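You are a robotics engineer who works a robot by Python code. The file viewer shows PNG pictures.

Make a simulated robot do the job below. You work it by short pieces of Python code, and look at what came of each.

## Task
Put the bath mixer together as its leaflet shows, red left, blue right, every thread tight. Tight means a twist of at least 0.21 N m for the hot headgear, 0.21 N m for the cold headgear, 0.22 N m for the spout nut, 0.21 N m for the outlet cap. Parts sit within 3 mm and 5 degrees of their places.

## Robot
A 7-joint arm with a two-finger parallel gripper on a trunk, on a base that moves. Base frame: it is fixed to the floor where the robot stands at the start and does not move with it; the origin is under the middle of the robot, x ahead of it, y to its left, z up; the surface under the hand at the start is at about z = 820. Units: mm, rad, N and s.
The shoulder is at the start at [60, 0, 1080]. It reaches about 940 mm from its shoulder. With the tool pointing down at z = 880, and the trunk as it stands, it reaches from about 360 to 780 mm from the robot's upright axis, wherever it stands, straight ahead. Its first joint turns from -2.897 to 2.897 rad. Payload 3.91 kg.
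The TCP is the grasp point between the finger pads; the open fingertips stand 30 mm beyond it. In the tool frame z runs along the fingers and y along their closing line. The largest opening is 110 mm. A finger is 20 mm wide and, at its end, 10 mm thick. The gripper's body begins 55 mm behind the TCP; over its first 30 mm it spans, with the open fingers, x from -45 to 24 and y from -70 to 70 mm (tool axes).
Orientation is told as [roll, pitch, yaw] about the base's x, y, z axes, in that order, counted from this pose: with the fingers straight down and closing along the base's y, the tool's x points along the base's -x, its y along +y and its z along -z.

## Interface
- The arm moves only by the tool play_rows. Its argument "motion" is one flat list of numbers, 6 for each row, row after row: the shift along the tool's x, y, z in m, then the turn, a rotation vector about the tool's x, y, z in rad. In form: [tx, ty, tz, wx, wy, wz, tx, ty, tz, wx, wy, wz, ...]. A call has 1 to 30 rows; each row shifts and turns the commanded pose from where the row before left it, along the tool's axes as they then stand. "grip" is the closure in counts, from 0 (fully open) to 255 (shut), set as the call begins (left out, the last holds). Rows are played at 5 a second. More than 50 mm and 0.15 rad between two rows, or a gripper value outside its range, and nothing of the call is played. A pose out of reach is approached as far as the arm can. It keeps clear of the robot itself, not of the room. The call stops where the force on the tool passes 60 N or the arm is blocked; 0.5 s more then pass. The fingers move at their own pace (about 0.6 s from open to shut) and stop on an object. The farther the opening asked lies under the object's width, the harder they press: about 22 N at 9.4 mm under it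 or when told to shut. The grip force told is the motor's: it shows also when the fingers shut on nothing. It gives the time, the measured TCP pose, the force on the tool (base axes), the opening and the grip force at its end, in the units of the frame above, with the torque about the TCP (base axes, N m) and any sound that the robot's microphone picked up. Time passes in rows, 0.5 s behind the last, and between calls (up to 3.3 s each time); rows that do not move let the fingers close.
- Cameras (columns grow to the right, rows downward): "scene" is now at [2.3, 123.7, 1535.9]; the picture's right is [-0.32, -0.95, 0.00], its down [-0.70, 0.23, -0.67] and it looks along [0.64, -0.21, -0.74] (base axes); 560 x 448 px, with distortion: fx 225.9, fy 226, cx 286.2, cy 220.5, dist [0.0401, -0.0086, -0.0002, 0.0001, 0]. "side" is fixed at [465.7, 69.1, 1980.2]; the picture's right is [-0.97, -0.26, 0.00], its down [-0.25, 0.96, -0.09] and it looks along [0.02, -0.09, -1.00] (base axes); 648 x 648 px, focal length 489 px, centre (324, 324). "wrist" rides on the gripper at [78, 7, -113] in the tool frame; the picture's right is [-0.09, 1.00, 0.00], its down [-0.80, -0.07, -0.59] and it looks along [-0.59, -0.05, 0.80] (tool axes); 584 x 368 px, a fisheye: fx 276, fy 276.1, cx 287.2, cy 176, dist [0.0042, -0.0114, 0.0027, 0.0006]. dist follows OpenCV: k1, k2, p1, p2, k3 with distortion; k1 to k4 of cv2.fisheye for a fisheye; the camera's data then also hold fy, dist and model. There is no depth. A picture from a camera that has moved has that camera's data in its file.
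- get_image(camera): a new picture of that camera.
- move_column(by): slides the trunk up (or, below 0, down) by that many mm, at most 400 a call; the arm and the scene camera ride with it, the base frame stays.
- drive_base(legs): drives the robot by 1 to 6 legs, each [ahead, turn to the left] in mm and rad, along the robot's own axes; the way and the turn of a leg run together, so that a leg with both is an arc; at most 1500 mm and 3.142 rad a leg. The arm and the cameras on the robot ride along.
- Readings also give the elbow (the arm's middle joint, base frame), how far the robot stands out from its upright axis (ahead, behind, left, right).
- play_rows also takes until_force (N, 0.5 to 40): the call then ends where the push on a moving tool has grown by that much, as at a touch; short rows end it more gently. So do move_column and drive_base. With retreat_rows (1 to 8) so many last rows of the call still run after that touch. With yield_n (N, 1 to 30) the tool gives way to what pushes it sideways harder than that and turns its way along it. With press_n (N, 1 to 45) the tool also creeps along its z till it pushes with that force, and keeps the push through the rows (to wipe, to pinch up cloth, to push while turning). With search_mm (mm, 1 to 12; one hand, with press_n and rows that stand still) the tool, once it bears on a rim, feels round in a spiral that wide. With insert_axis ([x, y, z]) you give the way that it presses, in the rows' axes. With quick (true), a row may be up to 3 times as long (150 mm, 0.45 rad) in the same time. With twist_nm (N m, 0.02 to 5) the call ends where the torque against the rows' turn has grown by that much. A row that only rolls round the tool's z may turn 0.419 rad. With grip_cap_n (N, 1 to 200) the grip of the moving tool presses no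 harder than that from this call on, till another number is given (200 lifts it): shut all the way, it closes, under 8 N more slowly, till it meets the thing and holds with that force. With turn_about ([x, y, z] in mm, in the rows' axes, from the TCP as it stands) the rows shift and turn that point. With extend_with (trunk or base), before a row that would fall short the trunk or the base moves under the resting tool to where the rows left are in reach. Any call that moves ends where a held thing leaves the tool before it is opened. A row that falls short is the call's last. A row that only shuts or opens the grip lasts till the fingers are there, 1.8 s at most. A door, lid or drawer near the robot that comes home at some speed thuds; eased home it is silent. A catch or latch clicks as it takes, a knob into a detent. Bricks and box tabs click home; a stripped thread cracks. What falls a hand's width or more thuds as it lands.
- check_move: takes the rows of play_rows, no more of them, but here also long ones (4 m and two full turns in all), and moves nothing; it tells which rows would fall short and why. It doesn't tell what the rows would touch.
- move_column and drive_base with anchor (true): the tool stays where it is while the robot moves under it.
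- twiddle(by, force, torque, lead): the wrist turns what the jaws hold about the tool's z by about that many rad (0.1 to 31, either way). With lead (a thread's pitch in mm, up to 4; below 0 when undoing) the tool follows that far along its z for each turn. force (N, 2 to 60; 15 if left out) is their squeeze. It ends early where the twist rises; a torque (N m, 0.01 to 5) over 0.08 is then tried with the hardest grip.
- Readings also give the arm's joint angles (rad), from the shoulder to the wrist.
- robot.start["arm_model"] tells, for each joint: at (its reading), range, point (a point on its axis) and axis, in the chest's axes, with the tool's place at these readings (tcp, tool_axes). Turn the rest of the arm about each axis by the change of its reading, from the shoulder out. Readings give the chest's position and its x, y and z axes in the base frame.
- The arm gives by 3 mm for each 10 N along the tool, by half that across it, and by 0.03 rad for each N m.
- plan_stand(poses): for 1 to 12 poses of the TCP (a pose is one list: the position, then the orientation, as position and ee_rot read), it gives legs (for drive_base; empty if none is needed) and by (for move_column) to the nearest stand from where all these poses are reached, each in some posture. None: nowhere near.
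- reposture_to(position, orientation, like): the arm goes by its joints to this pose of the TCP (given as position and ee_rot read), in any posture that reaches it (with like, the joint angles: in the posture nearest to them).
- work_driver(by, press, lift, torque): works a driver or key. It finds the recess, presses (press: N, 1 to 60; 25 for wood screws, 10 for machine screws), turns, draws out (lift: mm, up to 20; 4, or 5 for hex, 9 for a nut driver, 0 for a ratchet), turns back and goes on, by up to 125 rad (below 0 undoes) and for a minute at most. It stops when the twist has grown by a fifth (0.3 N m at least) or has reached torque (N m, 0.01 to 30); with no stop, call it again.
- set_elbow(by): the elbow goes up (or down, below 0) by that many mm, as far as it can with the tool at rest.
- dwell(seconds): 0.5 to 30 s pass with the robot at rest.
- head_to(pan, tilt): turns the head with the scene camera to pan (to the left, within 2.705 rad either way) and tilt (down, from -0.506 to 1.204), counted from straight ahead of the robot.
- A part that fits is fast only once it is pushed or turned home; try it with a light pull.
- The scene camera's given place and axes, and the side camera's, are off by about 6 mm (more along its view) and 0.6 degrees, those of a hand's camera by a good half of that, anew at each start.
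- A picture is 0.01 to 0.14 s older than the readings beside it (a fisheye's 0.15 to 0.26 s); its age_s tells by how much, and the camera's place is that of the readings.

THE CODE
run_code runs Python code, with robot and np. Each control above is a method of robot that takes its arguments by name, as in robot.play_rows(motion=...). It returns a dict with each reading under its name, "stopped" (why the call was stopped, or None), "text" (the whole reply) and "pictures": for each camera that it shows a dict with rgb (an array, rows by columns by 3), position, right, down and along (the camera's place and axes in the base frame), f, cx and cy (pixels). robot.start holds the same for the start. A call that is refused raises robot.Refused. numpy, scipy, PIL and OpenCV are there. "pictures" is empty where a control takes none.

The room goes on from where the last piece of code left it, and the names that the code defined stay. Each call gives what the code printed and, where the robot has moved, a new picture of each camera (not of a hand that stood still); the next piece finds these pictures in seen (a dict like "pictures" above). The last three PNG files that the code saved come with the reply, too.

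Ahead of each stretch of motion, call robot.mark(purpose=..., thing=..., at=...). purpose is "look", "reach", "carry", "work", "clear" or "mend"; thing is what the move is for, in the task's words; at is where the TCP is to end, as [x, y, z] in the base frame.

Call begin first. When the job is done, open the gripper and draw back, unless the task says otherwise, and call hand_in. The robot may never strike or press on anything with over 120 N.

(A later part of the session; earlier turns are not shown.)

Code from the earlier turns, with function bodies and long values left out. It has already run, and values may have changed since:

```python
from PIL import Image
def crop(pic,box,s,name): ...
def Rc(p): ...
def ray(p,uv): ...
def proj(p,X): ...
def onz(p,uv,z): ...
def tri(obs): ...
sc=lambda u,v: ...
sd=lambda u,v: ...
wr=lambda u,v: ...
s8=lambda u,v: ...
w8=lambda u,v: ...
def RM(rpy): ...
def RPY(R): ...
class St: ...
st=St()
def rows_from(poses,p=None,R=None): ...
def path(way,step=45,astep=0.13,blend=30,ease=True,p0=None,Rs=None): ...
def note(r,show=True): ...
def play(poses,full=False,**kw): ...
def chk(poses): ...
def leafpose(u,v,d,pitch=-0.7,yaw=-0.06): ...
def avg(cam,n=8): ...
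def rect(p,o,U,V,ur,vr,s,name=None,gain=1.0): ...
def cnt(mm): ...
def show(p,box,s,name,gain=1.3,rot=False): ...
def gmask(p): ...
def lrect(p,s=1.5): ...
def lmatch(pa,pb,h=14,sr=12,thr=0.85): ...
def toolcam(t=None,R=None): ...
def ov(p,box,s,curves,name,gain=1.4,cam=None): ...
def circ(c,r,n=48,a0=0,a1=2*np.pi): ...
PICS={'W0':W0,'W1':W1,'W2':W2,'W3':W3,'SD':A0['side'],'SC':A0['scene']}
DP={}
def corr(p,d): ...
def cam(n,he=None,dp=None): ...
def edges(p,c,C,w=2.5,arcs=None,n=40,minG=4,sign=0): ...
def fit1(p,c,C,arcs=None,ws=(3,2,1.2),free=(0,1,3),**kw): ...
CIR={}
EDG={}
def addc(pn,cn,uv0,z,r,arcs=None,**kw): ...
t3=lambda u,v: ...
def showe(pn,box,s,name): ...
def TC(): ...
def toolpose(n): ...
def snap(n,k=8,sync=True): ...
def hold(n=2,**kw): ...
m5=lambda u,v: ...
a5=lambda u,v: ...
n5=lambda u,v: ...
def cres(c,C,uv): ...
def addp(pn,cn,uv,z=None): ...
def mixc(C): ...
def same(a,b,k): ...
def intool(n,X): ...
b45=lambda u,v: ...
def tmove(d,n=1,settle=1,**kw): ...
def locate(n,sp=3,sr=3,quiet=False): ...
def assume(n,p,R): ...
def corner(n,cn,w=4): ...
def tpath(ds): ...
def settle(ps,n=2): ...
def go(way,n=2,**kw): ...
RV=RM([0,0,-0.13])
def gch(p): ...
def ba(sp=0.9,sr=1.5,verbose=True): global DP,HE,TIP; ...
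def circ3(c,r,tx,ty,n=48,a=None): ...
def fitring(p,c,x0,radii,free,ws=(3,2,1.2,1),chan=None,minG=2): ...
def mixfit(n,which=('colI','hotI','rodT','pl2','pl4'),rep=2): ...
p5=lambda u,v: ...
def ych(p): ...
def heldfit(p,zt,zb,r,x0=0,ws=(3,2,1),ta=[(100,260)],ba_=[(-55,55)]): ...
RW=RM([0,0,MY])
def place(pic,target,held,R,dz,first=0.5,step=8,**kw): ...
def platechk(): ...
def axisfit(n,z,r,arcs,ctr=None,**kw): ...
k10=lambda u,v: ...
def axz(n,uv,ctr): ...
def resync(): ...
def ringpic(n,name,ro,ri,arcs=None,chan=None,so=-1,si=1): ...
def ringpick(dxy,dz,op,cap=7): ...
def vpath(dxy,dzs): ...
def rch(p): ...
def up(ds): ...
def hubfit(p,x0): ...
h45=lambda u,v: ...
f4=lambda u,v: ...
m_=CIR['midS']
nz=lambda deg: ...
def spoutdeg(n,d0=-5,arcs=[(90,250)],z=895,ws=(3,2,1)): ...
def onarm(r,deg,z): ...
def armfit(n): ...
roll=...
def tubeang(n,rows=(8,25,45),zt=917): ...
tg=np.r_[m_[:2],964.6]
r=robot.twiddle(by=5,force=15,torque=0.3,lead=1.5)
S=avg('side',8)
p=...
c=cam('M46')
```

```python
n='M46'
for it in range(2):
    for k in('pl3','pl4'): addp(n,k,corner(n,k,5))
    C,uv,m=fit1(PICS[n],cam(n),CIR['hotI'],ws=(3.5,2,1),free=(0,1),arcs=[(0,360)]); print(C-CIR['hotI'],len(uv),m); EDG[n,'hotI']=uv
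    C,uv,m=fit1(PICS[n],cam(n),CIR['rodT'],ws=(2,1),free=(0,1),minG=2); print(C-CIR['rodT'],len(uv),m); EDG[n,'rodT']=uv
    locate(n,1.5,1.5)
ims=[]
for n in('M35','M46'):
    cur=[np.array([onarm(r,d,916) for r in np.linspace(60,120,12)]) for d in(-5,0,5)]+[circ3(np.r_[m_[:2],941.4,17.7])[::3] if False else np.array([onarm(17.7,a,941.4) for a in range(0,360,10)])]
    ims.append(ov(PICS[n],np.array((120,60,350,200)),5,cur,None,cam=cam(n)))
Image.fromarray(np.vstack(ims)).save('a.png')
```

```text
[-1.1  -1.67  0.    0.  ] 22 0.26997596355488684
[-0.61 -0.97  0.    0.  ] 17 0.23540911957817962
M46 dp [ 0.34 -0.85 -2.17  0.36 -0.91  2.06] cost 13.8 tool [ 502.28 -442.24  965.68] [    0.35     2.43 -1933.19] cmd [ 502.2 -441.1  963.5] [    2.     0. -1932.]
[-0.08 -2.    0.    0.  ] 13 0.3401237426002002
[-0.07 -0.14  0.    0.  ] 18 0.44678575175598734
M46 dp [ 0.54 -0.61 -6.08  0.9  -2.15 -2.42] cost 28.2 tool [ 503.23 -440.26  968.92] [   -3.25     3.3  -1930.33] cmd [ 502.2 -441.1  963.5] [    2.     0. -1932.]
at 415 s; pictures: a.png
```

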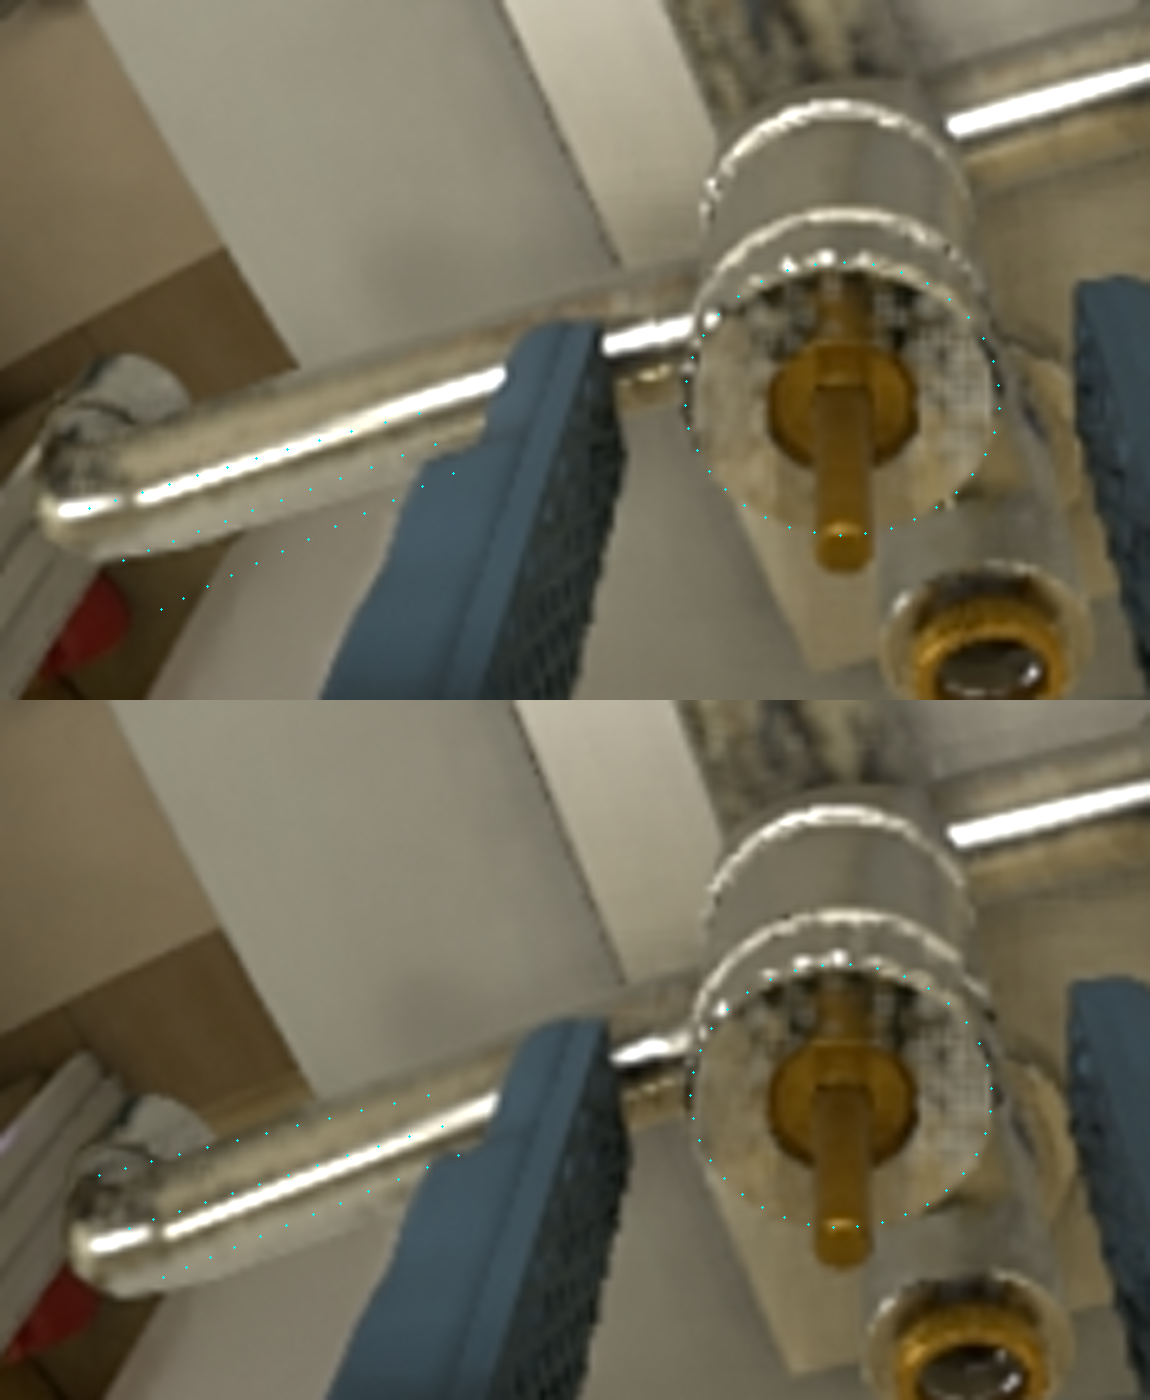

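```python
n='M46'
DP[n]=np.zeros(6); EDG.pop((n,'hotI'))
for k in('pl3','pl4'): addp(n,k,corner(n,k,5))
C,uv,m=fit1(PICS[n],cam(n),CIR['rodT'],ws=(2.5,1.5,1),free=(0,1),minG=2); print(C-CIR['rodT'],len(uv),m); EDG[n,'rodT']=uv
locate(n,1.0,1.5)
C,uv,m=fit1(PICS[n],cam(n),CIR['hotT'],ws=(2.5,1.5,1),free=(0,1)); print('hotT',C-CIR['hotT'],len(uv),m)
C,uv,m=fit1(PICS[n],cam(n),CIR['hotI'],ws=(1.5,1),free=(0,1),sign=1); print('hotI',C-CIR['hotI'],len(uv),m)
cur=[np.array([onarm(r,d,916) for r in np.linspace(60,120,12)]) for d in(-5,0,5)]+[np.array([onarm(17.7,a,941.4) for a in range(0,360,10)])]+[circ3(CIR[k]) if False else np.array([CIR[k][:3]+CIR[k][3]*np.array([np.cos(a),np.sin(a),0]) for a in np.linspace(0,6.28,30)]) for k in('hotT','hotI','colT','colI','rodT')]
ov(PICS[n],np.array((120,0,420,210)),4,cur,'a.png',cam=cam(n));
```

```text
[-0.36 -1.37  0.    0.  ] 21 0.5945725077937287
M46 dp [-0.55 -1.2   0.06 -0.37  0.9   0.76] cost 12.1 tool [ 501.2  -442.96  963.73] [    0.96     1.64 -1931.07] cmd [ 502.2 -441.1  963.5] [    2.     0. -1932.]
hotT [-0.47  0.52  0.    0.  ] 12 0.26077057674020526
hotI [-0.78 -0.82  0.    0.  ] 22 0.3017684705206667
at 415 s; pictures: a.png
```

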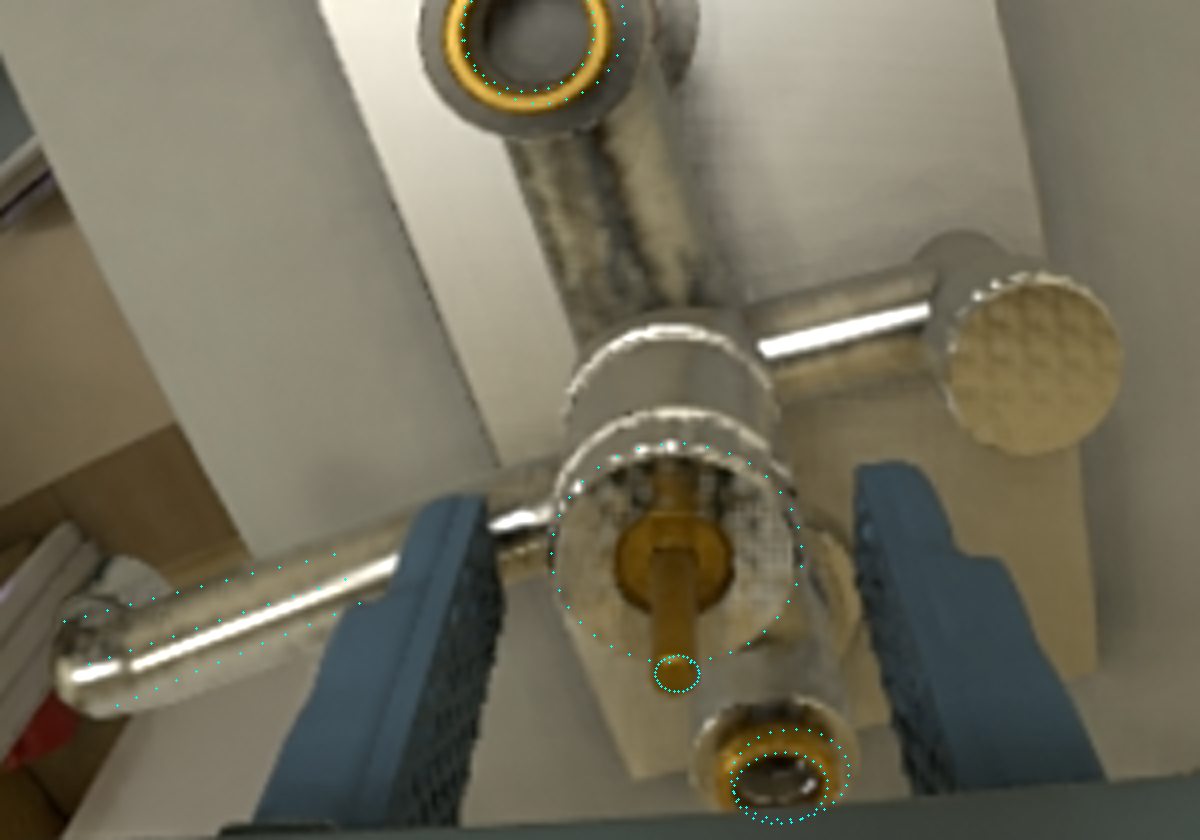

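```python
platechk()
p,R=toolpose('M46'); 
print(intool('M46',np.r_[m_[:2],941.4]), intool('M35',np.r_[m_[:2],941.4]))
robot.mark(purpose='work',thing='spout nut: screw tight',at=list(np.r_[m_[:2],963.7]))
r=hold(4,grip=255,grip_cap_n=200)
r=play(roll([0.1]*18),twist_nm=0.3,full=True)
```

```text
plate [array([308.1 , 194.04], dtype=float32), array([360.47, 216.55], dtype=float32)] was 308.11 193.88 / 360.14 216.59
[ 0.69  0.35 22.33] [ 0.39 -0.1  21.25]
t 416.4 pos [502.0, -441.0, 963.4] rot [0.002, 0.0, -1.932] F [0.7, -0.8, -0.5] T [0.01, -0.01, -0.01] open 33.7 ff 21.9 stop None | log 0
  >> ['mean force: [0.46, 0.06, 0.02]', "joints allow a turn about the tool's z of: [2.618, -4.712]"]
time: 417.4
position: [503.6, -441.5, 962.9]
ee_rot: [0.0, 0.004, -2.053]
ft_force: [0.7, 0.8, -0.5]
torque: [-0.05, 0.05, -0.15]
opening: 33.5
finger_force: 21.6
joint angles: [0.564, 0.749, -0.464, 1.504, 0.38, 0.981, 0.918]
elbow: [362.6, -164.6, 1333.3]
joints allow a turn about the tool's z of: [2.443, -4.887]
trunk travel left (down, up): [-525.0, 85.0]
robot x, y, heading: [67.4, 1.2, -0.006]
stands out: [500.0, 250.0, 258.0, 497.0]
chest position: [69.6, 0.3, 1080.1]
chest axes: [[1.0, -0.0017, -0.0001], [0.0017, 1.0, 0.0], [0.0001, 0.0, 1.0]]
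head pan, tilt: [-0.323, 0.833]
stopped in row 3: the torque grew by the amount asked; the commanded pose is now the measured one
at 417 s; pictures: scene, wrist, side
```

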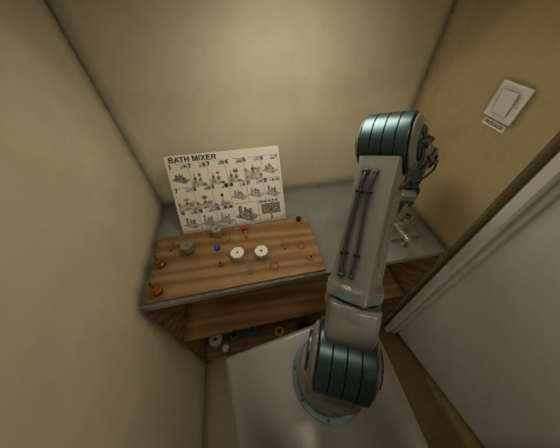

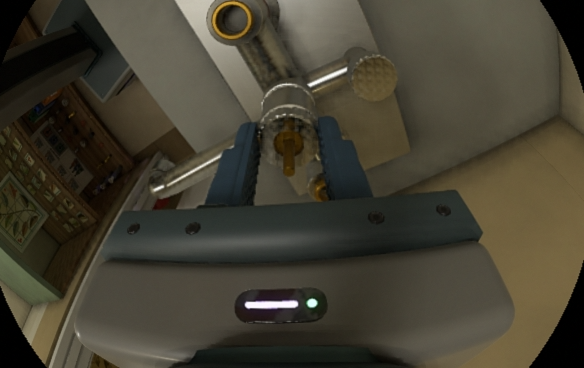

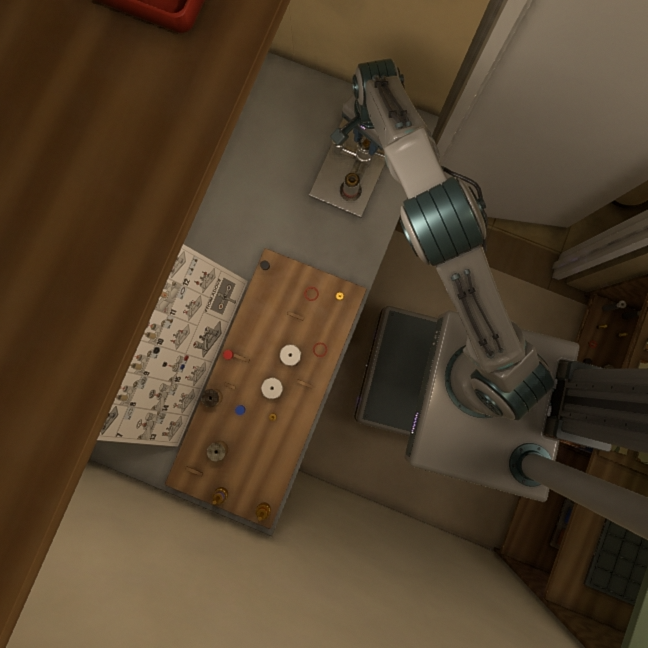

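```python
best=[]
for k in PICS:
    try:
        c=cam(k)
    except Exception as e:
        continue
    X=CIR['blk'][:3]; u=proj(c,X[None])[0]; d=np.linalg.norm(c['position']-X)
    if k[0]!='S' and 0<u[0]<584 and 0<u[1]<368: best.append((d,k,u))
best.sort(key=lambda t:t[0]); print([(round(d),k,u.round()) for d,k,u in best[:14]])
ims=[]
for d,k,u in best[:8]:
    b=np.array([u[0]-20,u[1]-22,u[0]+20,u[1]+18]).round().astype(int)
    if b[0]<0 or b[1]<0 or b[2]>584 or b[3]>368: continue
    ims.append(show(PICS[k],b,7,None,2.2))
while len(ims)<8: ims.append(ims[-1]*0)
Image.fromarray(np.vstack([np.hstack(ims[:4]),np.hstack(ims[4:])])).save('a.png')
import os; print([f for f in os.listdir('.') if f.endswith('.png')]); print(list(PICS.keys()))
```

```text
[(179, 'G5', array([392., 176.])), (199, 'G2', array([ 96., 165.])), (200, 'P2', array([ 99., 166.])), (200, 'P3', array([ 99., 167.])), (202, 'P1', array([105., 159.])), (207, 'P7', array([376., 147.])), (317, 'G7', array([230., 309.])), (320, 'M1', array([458., 111.])), (321, 'G1', array([ 21., 188.])), (322, 'W4', array([ 21., 187.])), (326, 'W2', array([23., 68.])), (326, 'P10', array([234., 291.])), (353, 'W3', array([ 51., 162.])), (392, 'M5', array([563., 146.]))]
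['a.png', 'c.png', 'b.png']
['W0', 'W1', 'W2', 'W3', 'SD', 'SC', 'W4', 'G1', 'M1', 'M2', 'M3', 'M4', 'M5', 'M6', 'M7', 'P1', 'P2', 'P3', 'G2', 'M8', 'M9', 'SD3', 'P4', 'M10', 'M11', 'M12', 'M13', 'P5', 'G3', 'M14', 'M15', 'M16', 'M17', 'M18', 'M19', 'P6', 'G4', 'M20', 'M21', 'M22', 'P7', 'G5', 'M23', 'M24', 'M25', 'SD6', 'P8', 'P9', 'G6', 'M26', 'M27', 'M28', 'M29', 'M30', 'P10', 'G7', 'M31', 'M32', 'M33', 'M34', 'M35', 'M36', 'M37', 'M38', 'M39', 'M40', 'M41', 'M42', 'M43', 'M44', 'M45', 'S45', 'S46', 'M46']
at 417 s; pictures: a.png
```

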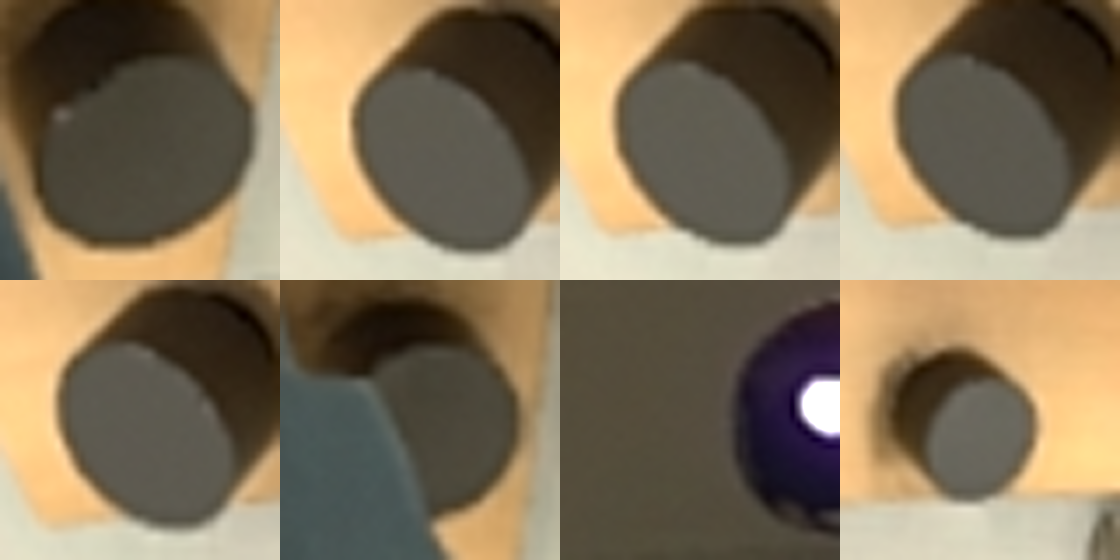

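```python
K=CIR['blk']
tg=np.r_[K[:2],893.]
robot.mark(purpose='clear',thing='spout nut',at=[502,-442,1000])
p0=st.p.copy()
r=play([(p0,st.R.copy()),(p0+[-1,0,6],st.R.copy())],grip=cnt(46),grip_cap_n=200)
robot.mark(purpose='reach',thing='black diverter knob',at=list(np.r_[K[:2],864.]))
r=go([(np.r_[502.5,-441,1022],RM([0,0,-1.75])),(np.r_[600,-270,1005],RM([0,0,-0.8])),(np.r_[K[:2]+[-3,-6],925],RV),(tg,RV)],n=3,step=42,astep=0.14,blend=22,grip=cnt(42))
snap('P11',sync=False)
S=avg('side',8); PICS['S47']=S
crop(S,(330,125,440,205),9,'a.png')
```

```text
t 419.6 pos [501.5, -442.0, 967.6] rot [-0.001, 0.003, -2.053] F [0.0, 0.9, 0.0] T [-0.02, 0.05, -0.01] open 46.5 ff 0.0 stop None | log 0
  >> ["joints allow a turn about the tool's z of: [2.443, -4.887]"]
t 423.7 pos [661.9, -138.5, 891.3] rot [-0.004, 0.003, -0.125] F [-0.6, 0.0, 0.6] T [0.02, 0.05, -0.01] open 41.6 ff 0.0 stop None | log 0
  >> ['mean force: [0.23, 0.09, -0.19]', "joints allow a turn about the tool's z of: [3.84, -3.665]"]
P11 tool by camera [ 662.46 -139.49  890.85] [  -4.15    5.14 -124.74] | commanded [ 664.79 -137.63  893.  ] [   0.    0. -130.]
at 424 s; pictures: scene, wrist, side, a.png
```

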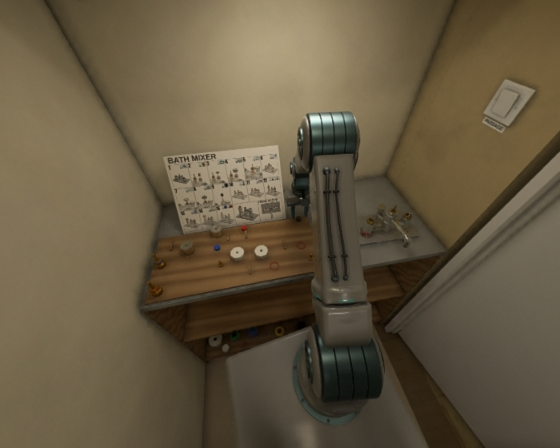

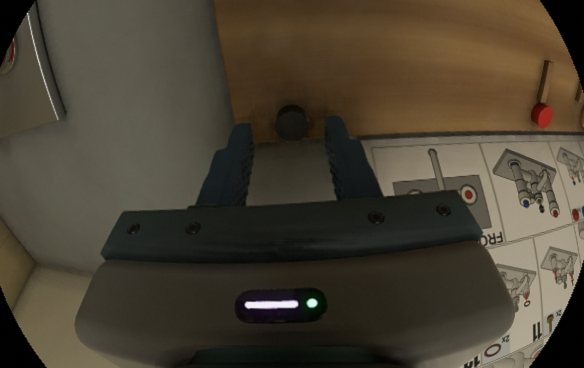

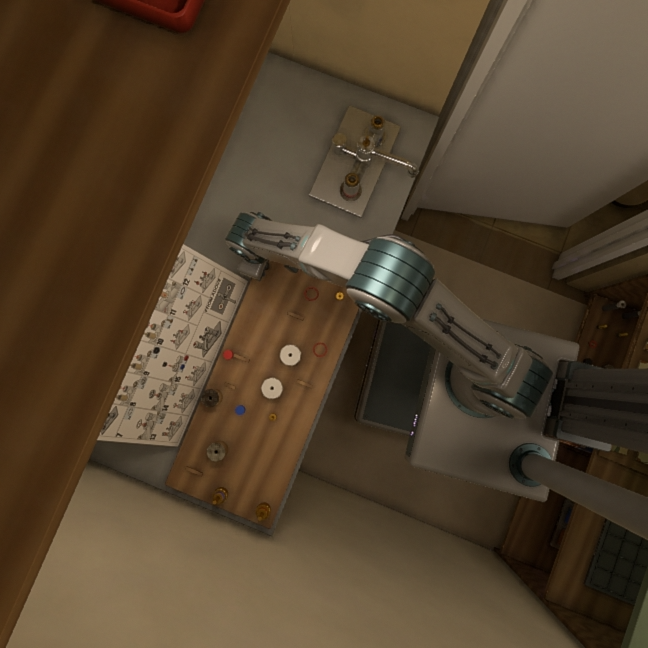

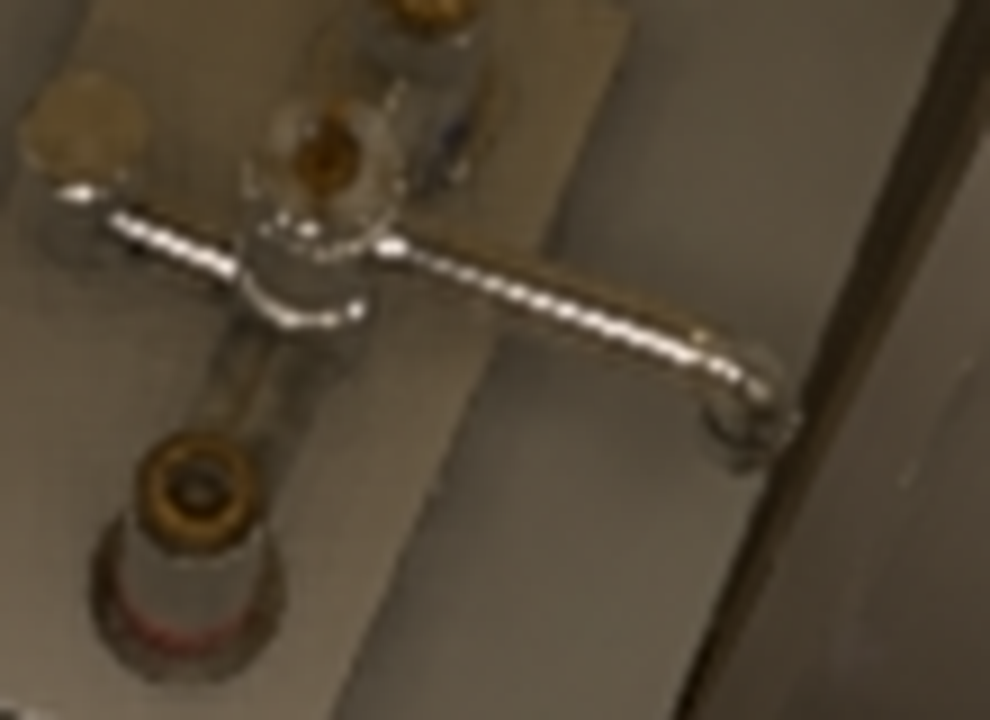

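```python
a=onz(cam('SD'),np.array([330+770/9,125+355/9]),916)[0]; b=onz(cam('SD'),np.array([330+757/9,125+385/9]),916)[0]
print('spout change deg',np.degrees(np.linalg.norm(a-b)/117))
n='P11'
C,uv,m=fit1(PICS[n],cam(n),CIR['blk'],ws=(5,3,1.5,1),free=(0,1),arcs=[(-100,100)]); print(C,m,len(uv), intool(n,C[:3]))
def cc(C,k=40): return np.array([np.array(C[:3])+C[3]*np.array([np.cos(a),np.sin(a),0]) for a in np.linspace(0,2*np.pi,k,endpoint=False)])
ov(PICS[n],np.array((230,80,360,170)),8,[cc(C)],'a.png',gain=2.5,cam=cam(n));
```

```text
spout change deg 4.178763598520973
[ 664.19 -137.9   846.38   10.98] 0.18687465138847595 20 [-1.75  1.97 44.46]
at 424 s; pictures: a.png
```

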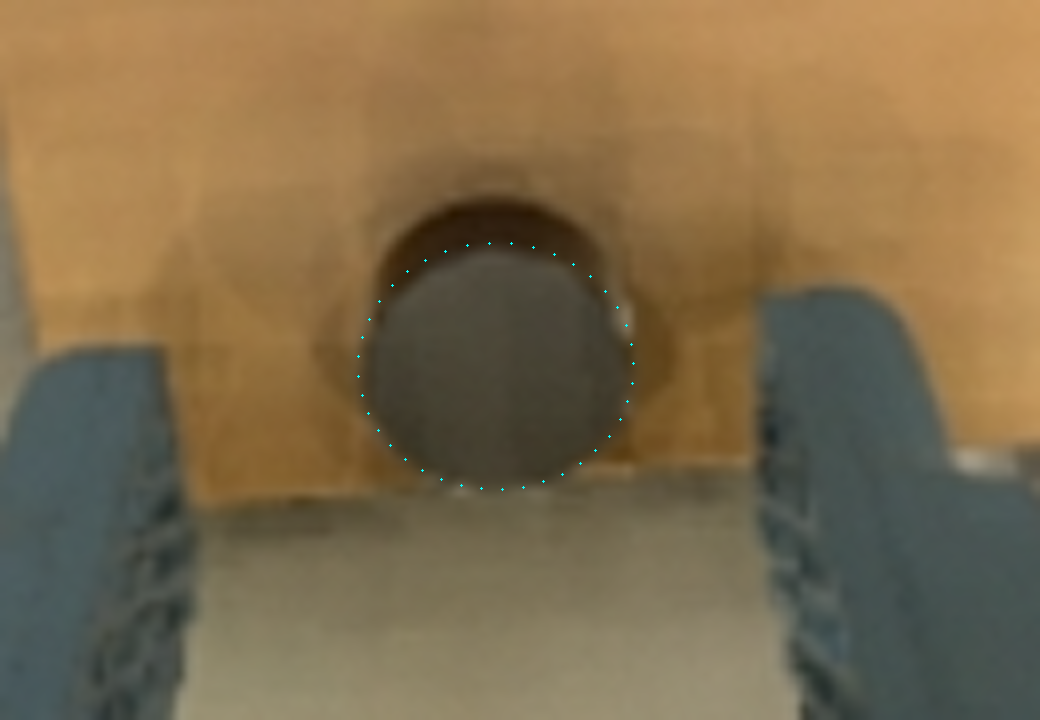

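```python
st.p,st.R=toolpose('P11')
q=np.r_[C[:2],863.3]
r=play([(st.p+(q-st.p)*np.array([0.7,0.7,0.45]),RV),(st.p+(q-st.p)*np.array([1,1,0.85]),RV),(q,RV)],grip=cnt(34))
r=hold(4,grip=255,grip_cap_n=200)
snap('G8',sync=False)
a=fit1(PICS['G8'],TC(),[0,0,17,10.98],[(100,260)],ws=(4,2,1),free=(0,1),n=60); print(a[0],len(a[1]),a[2])
ov(PICS['G8'],np.array((230,90,360,190)),8,[cc(a[0]),cc(a[0]+[0,0,16.6,0])],'a.png',gain=2.5,cam=TC());
```

```text
t 424.6 pos [665.8, -136.7, 864.2] rot [0.004, -0.006, -0.135] F [0.4, 0.1, 0.4] T [0.0, 0.01, 0.02] open 34.5 ff 0.0 stop None | log 0
  >> ["joints allow a turn about the tool's z of: [3.84, -3.665]"]
t 425.8 pos [665.7, -136.6, 864.2] rot [0.004, -0.006, -0.135] F [0.2, -0.3, 0.4] T [-0.02, -0.01, 0.01] open 20.3 ff 22.0 stop None | log 0
  >> ['mean force: [0.15, -0.11, 0.03]', "joints allow a turn about the tool's z of: [3.84, -3.665]"]
G8 tool by camera [ 665.82 -136.58  864.71] [   4.17   -6.39 -133.07] | commanded [ 664.19 -137.9   863.3 ] [   0.    0. -130.]
[-0.11 -0.17 17.   10.98] 22 0.21264931012103505
at 426 s; pictures: scene, wrist, side, a.png
```

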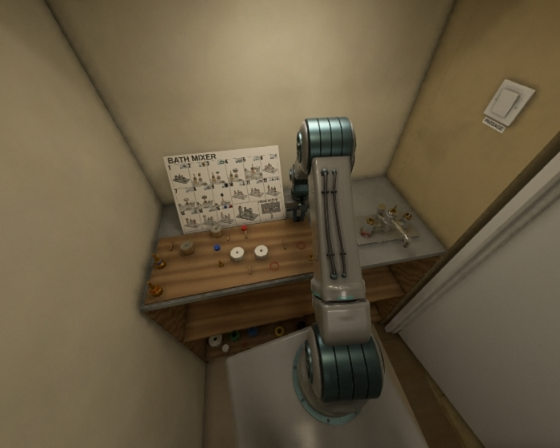

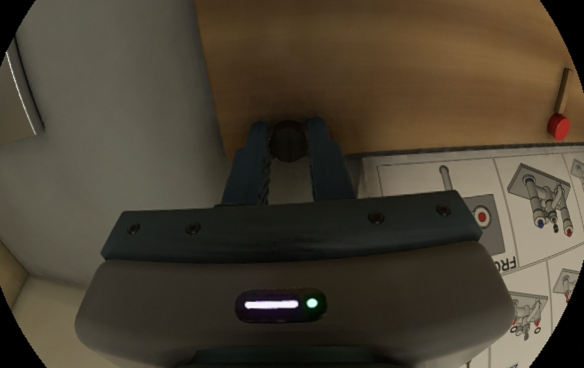

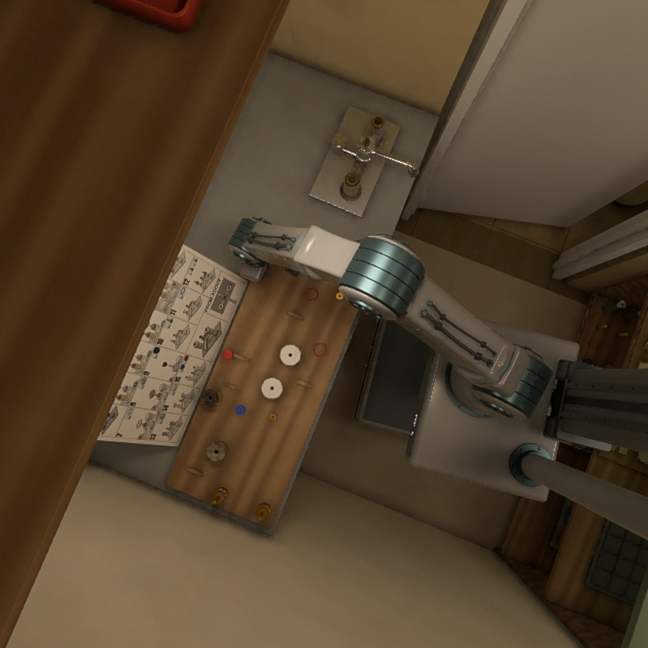

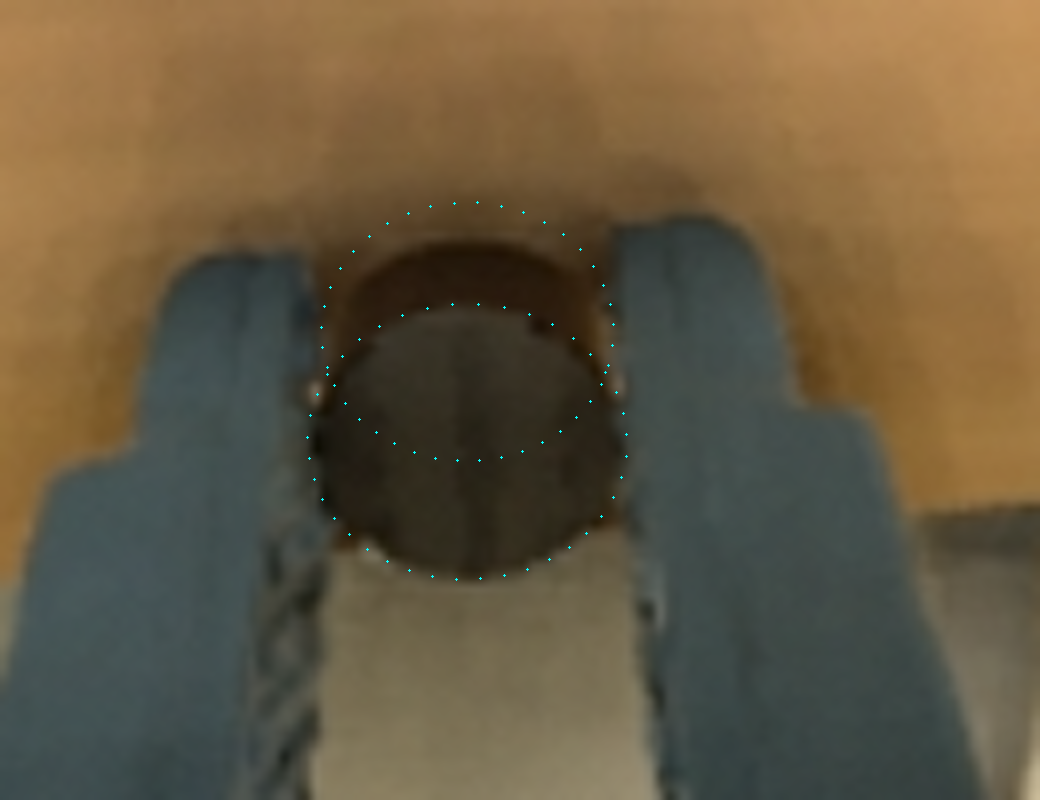

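```python
held=np.array([-0.4,-0.15,34.1])
tg=np.r_[m_[:2],969.8+34.1+12]
robot.mark(purpose='carry',thing='black diverter knob onto the rod',at=list(np.r_[m_[:2],994.]))
p0=st.p.copy()
r=go([(p0+[-2,-4,50],None),(np.r_[585,-300,1020],None),(np.r_[m_[:2]+[6,12],1030],RW),(tg,RW)],n=3,step=42,blend=25)
snap('M47',sync=False)
mixfit('M47',('colI','hotI','pl1','pl3','pl2','pl4'))
print(intool('M47',np.r_[m_[:2],969.8]))
a=fit1(PICS['M47'],TC(),[-0.4,0,17.5,10.98],[(100,260)],ws=(4,2,1),free=(0,1),n=60); print(a[0],len(a[1]),a[2])
show(PICS['M47'],(150,0,430,200),4,'a.png',1.6);
```

```text
t 428.9 pos [502.5, -439.7, 1014.7] rot [-0.001, -0.005, -0.158] F [-0.7, 0.3, 0.1] T [0.0, 0.03, -0.03] open 20.3 ff 21.7 stop None | log 0
  >> ['mean force: [-0.12, -0.11, -0.04]', "joints allow a turn about the tool's z of: [4.363, -2.967]"]
M47 tool by camera [ 501.81 -440.96 1015.7 ] [   1.87   -4.85 -160.44] | commanded [ 501.81 -442.42 1015.9 ] [   0.      0.   -155.66]
colI [-0.08  0.    0.    0.  ] 35 0.19
hotI [ 0.02 -0.01  0.    0.  ] 22 0.06
M47 dp [ 0.01  0.22 -1.06  0.36  0.51 -2.02] cost 10.5 tool [ 501.34 -440.77 1016.65] [   1.1    -4.42 -158.51] cmd [ 501.81 -442.42 1015.9 ] [   0.      0.   -155.66]
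[-0.52 -1.61 46.85]
[ 0.41 -0.04 17.5  10.98] 24 0.10351353604589278
at 429 s; pictures: scene, wrist, side, a.png
```

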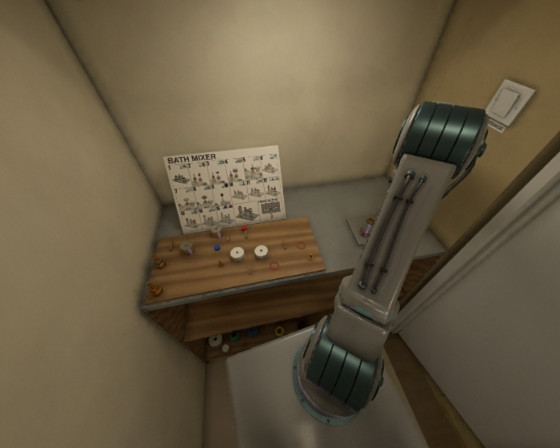

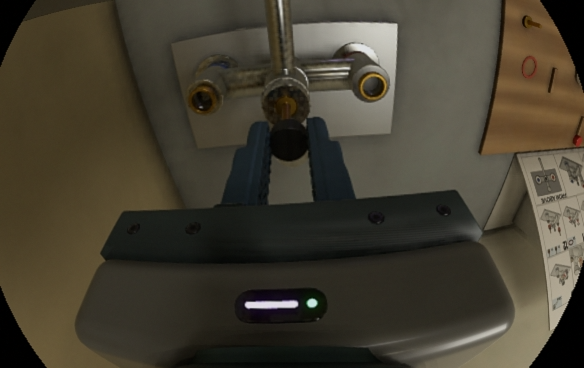

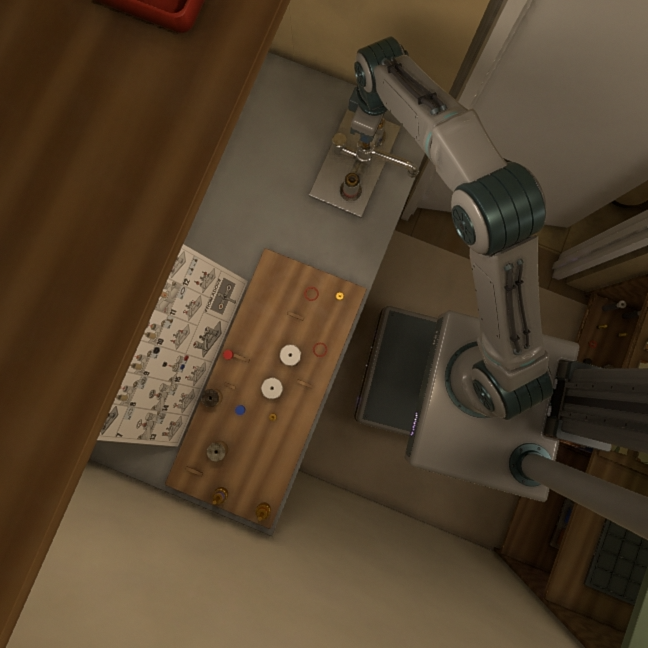

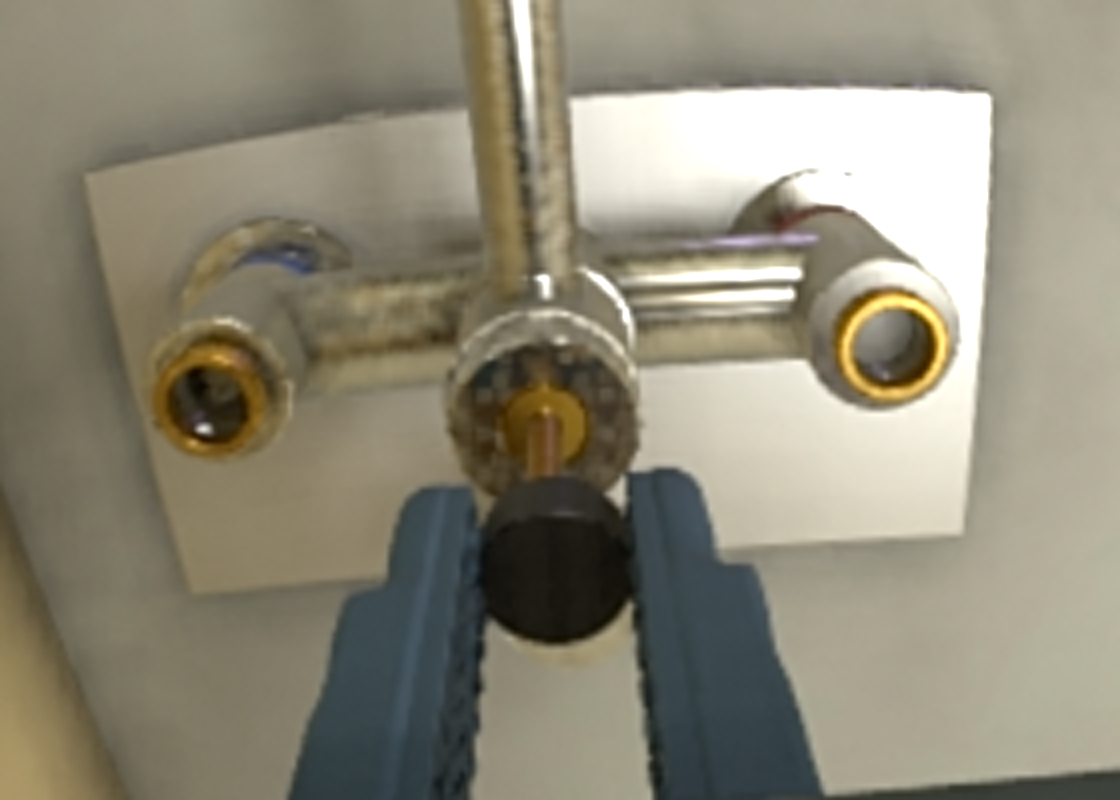

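```python
a=fit1(PICS['M47'],TC(),[0.4,0,17.5,10.98],[(100,260),(-50,50)],ws=(2,1),free=(0,1,3),n=60); print(a[0],len(a[1]),a[2])
held=np.array([0.1,-0.05,34.1])
r=place('M47',np.r_[m_[:2],969.8],held,RW,2.5)
snap('M48',sync=False)
mixfit('M48',('colI','hotI','pl1','pl3','pl2','pl4'))
print(intool('M48',np.r_[m_[:2],969.8]))
show(PICS['M48'],(220,50,360,180),7,'a.png',1.8);
```

```text
[-0.13 -0.06 17.5  10.55] 32 0.11397898562616002
t 430.0 pos [502.1, -442.5, 1005.4] rot [-0.001, -0.005, -0.158] F [1.0, -0.7, 0.2] T [-0.01, -0.01, -0.02] open 20.3 ff 22.1 stop None | log 0
  >> ['mean force: [-0.02, 0.07, 0.12]', "joints allow a turn about the tool's z of: [4.363, -2.967]"]
M48 tool by camera [ 502.11 -441.37 1007.21] [   1.62   -3.63 -157.99] | commanded [ 501.91 -442.38 1006.4 ] [   0.      0.   -155.66]
colI [-0.01  0.01  0.    0.  ] 37 0.21
hotI [0.02 0.01 0.   0.  ] 22 0.11
M48 dp [-0.88 -0.44  0.87  0.57  0.48 -0.57] cost 9.6 tool [ 502.01 -442.19 1006.2 ] [   1.71   -3.07 -157.24] cmd [ 501.91 -442.38 1006.4 ] [   0.      0.   -155.66]
[ 0.28 -0.32 36.4 ]
at 430 s; pictures: scene, wrist, side, a.png
```

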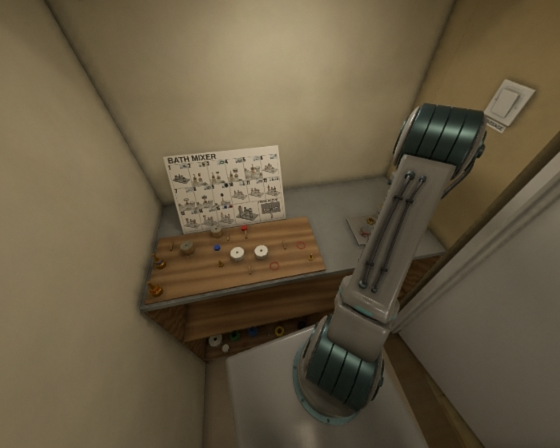

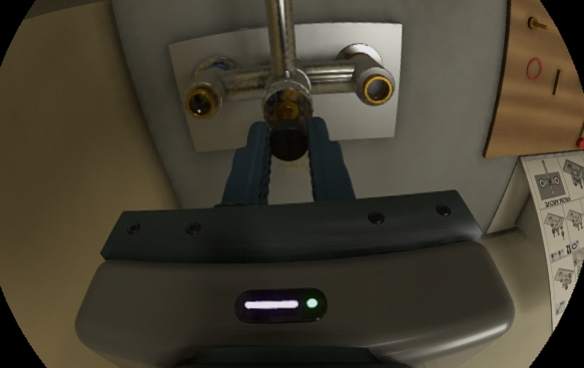

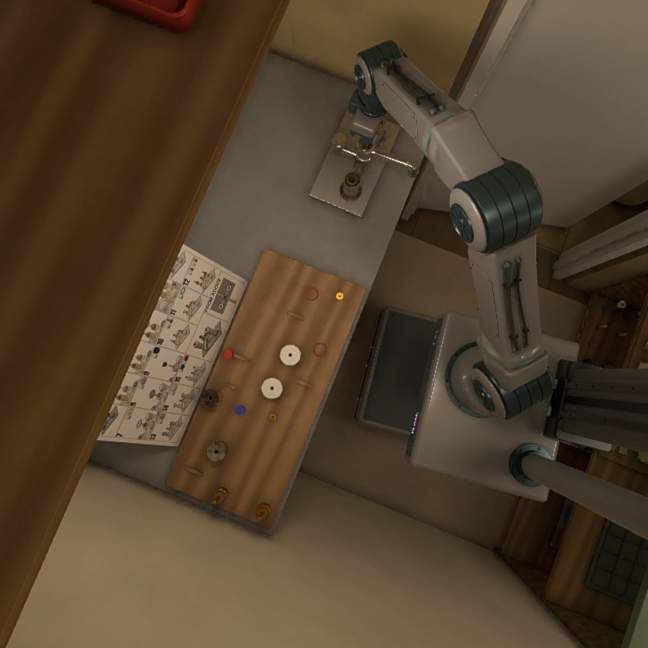

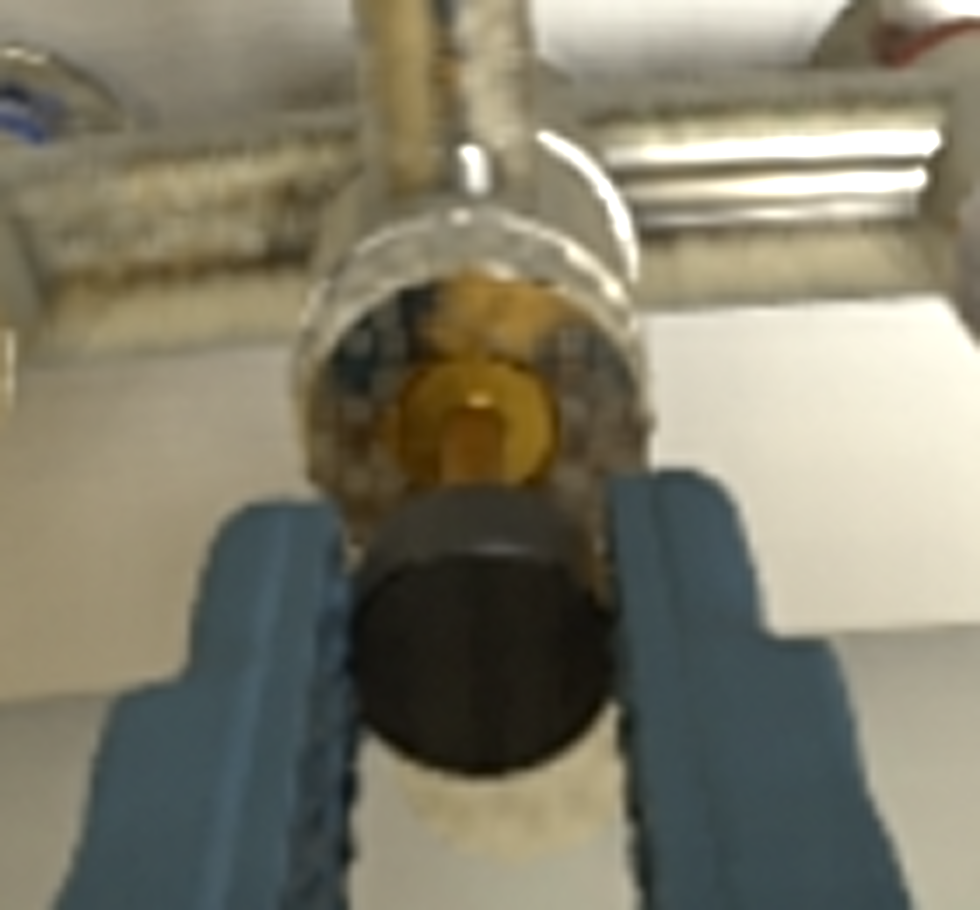

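```python
robot.mark(purpose='work',thing='black diverter knob: push onto the rod',at=list(np.r_[m_[:2],994.]))
r=play(vpath((0.3,-0.25),[1.5]*12),until_force=6,full=True)
snap('M49',sync=False)
mixfit('M49',('colI','hotI','pl1','pl3','pl2','pl4'))
print(intool('M49',np.r_[m_[:2],969.8]))
a=fit1(PICS['M49'],TC(),[0.4,0,17.5,10.98],[(100,260)],ws=(3,2,1),free=(0,1),n=60); print(a[0],len(a[1]),a[2])
show(PICS['M49'],(220,50,360,180),7,'a.png',1.8);
```

```text
time: 432.6
position: [501.8, -442.0, 995.6]
ee_rot: [-0.001, 0.004, -0.161]
ft_force: [-0.4, 0.9, 1.0]
torque: [-0.1, -0.03, -0.02]
opening: 20.3
finger_force: 22.0
joint angles: [0.829, 0.661, -0.058, 1.478, 0.04, 1.005, -0.738]
elbow: [301.4, -197.3, 1354.1]
joints allow a turn about the tool's z of: [4.363, -2.967]
trunk travel left (down, up): [-525.0, 85.0]
robot x, y, heading: [67.4, 1.2, -0.006]
stands out: [491.0, 250.0, 258.0, 501.0]
chest position: [69.6, 0.3, 1080.0]
chest axes: [[1.0, -0.0019, 0.0], [0.0019, 1.0, 0.0], [0.0, 0.0, 1.0]]
head pan, tilt: [-0.323, 0.833]
heard: snap
stopped in row 11: the force on the tool changed by as much as was asked; the commanded pose now lies on the row's line, as far along as the tool got
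M49 tool by camera [ 501.07 -442.29  996.42] [   1.42    3.71 -159.53] | commanded [ 501.8 -442.   995.6] [  -1.    4. -161.]
colI [-0.05  0.    0.    0.  ] 37 0.28
hotI [-0.02  0.02  0.    0.  ] 22 0.02
M49 dp [-0.15  0.45  0.92  0.9   0.72 -0.35] cost 10.9 tool [ 501.83 -442.54  995.88] [   1.87    4.58 -158.82] cmd [ 501.8 -442.   995.6] [  -1.    4. -161.]
[-0.07  0.06 26.08]
[ 0.43 -0.06 17.5  10.98] 25 0.13001761289706684
at 433 s; pictures: scene, wrist, side, a.png
```

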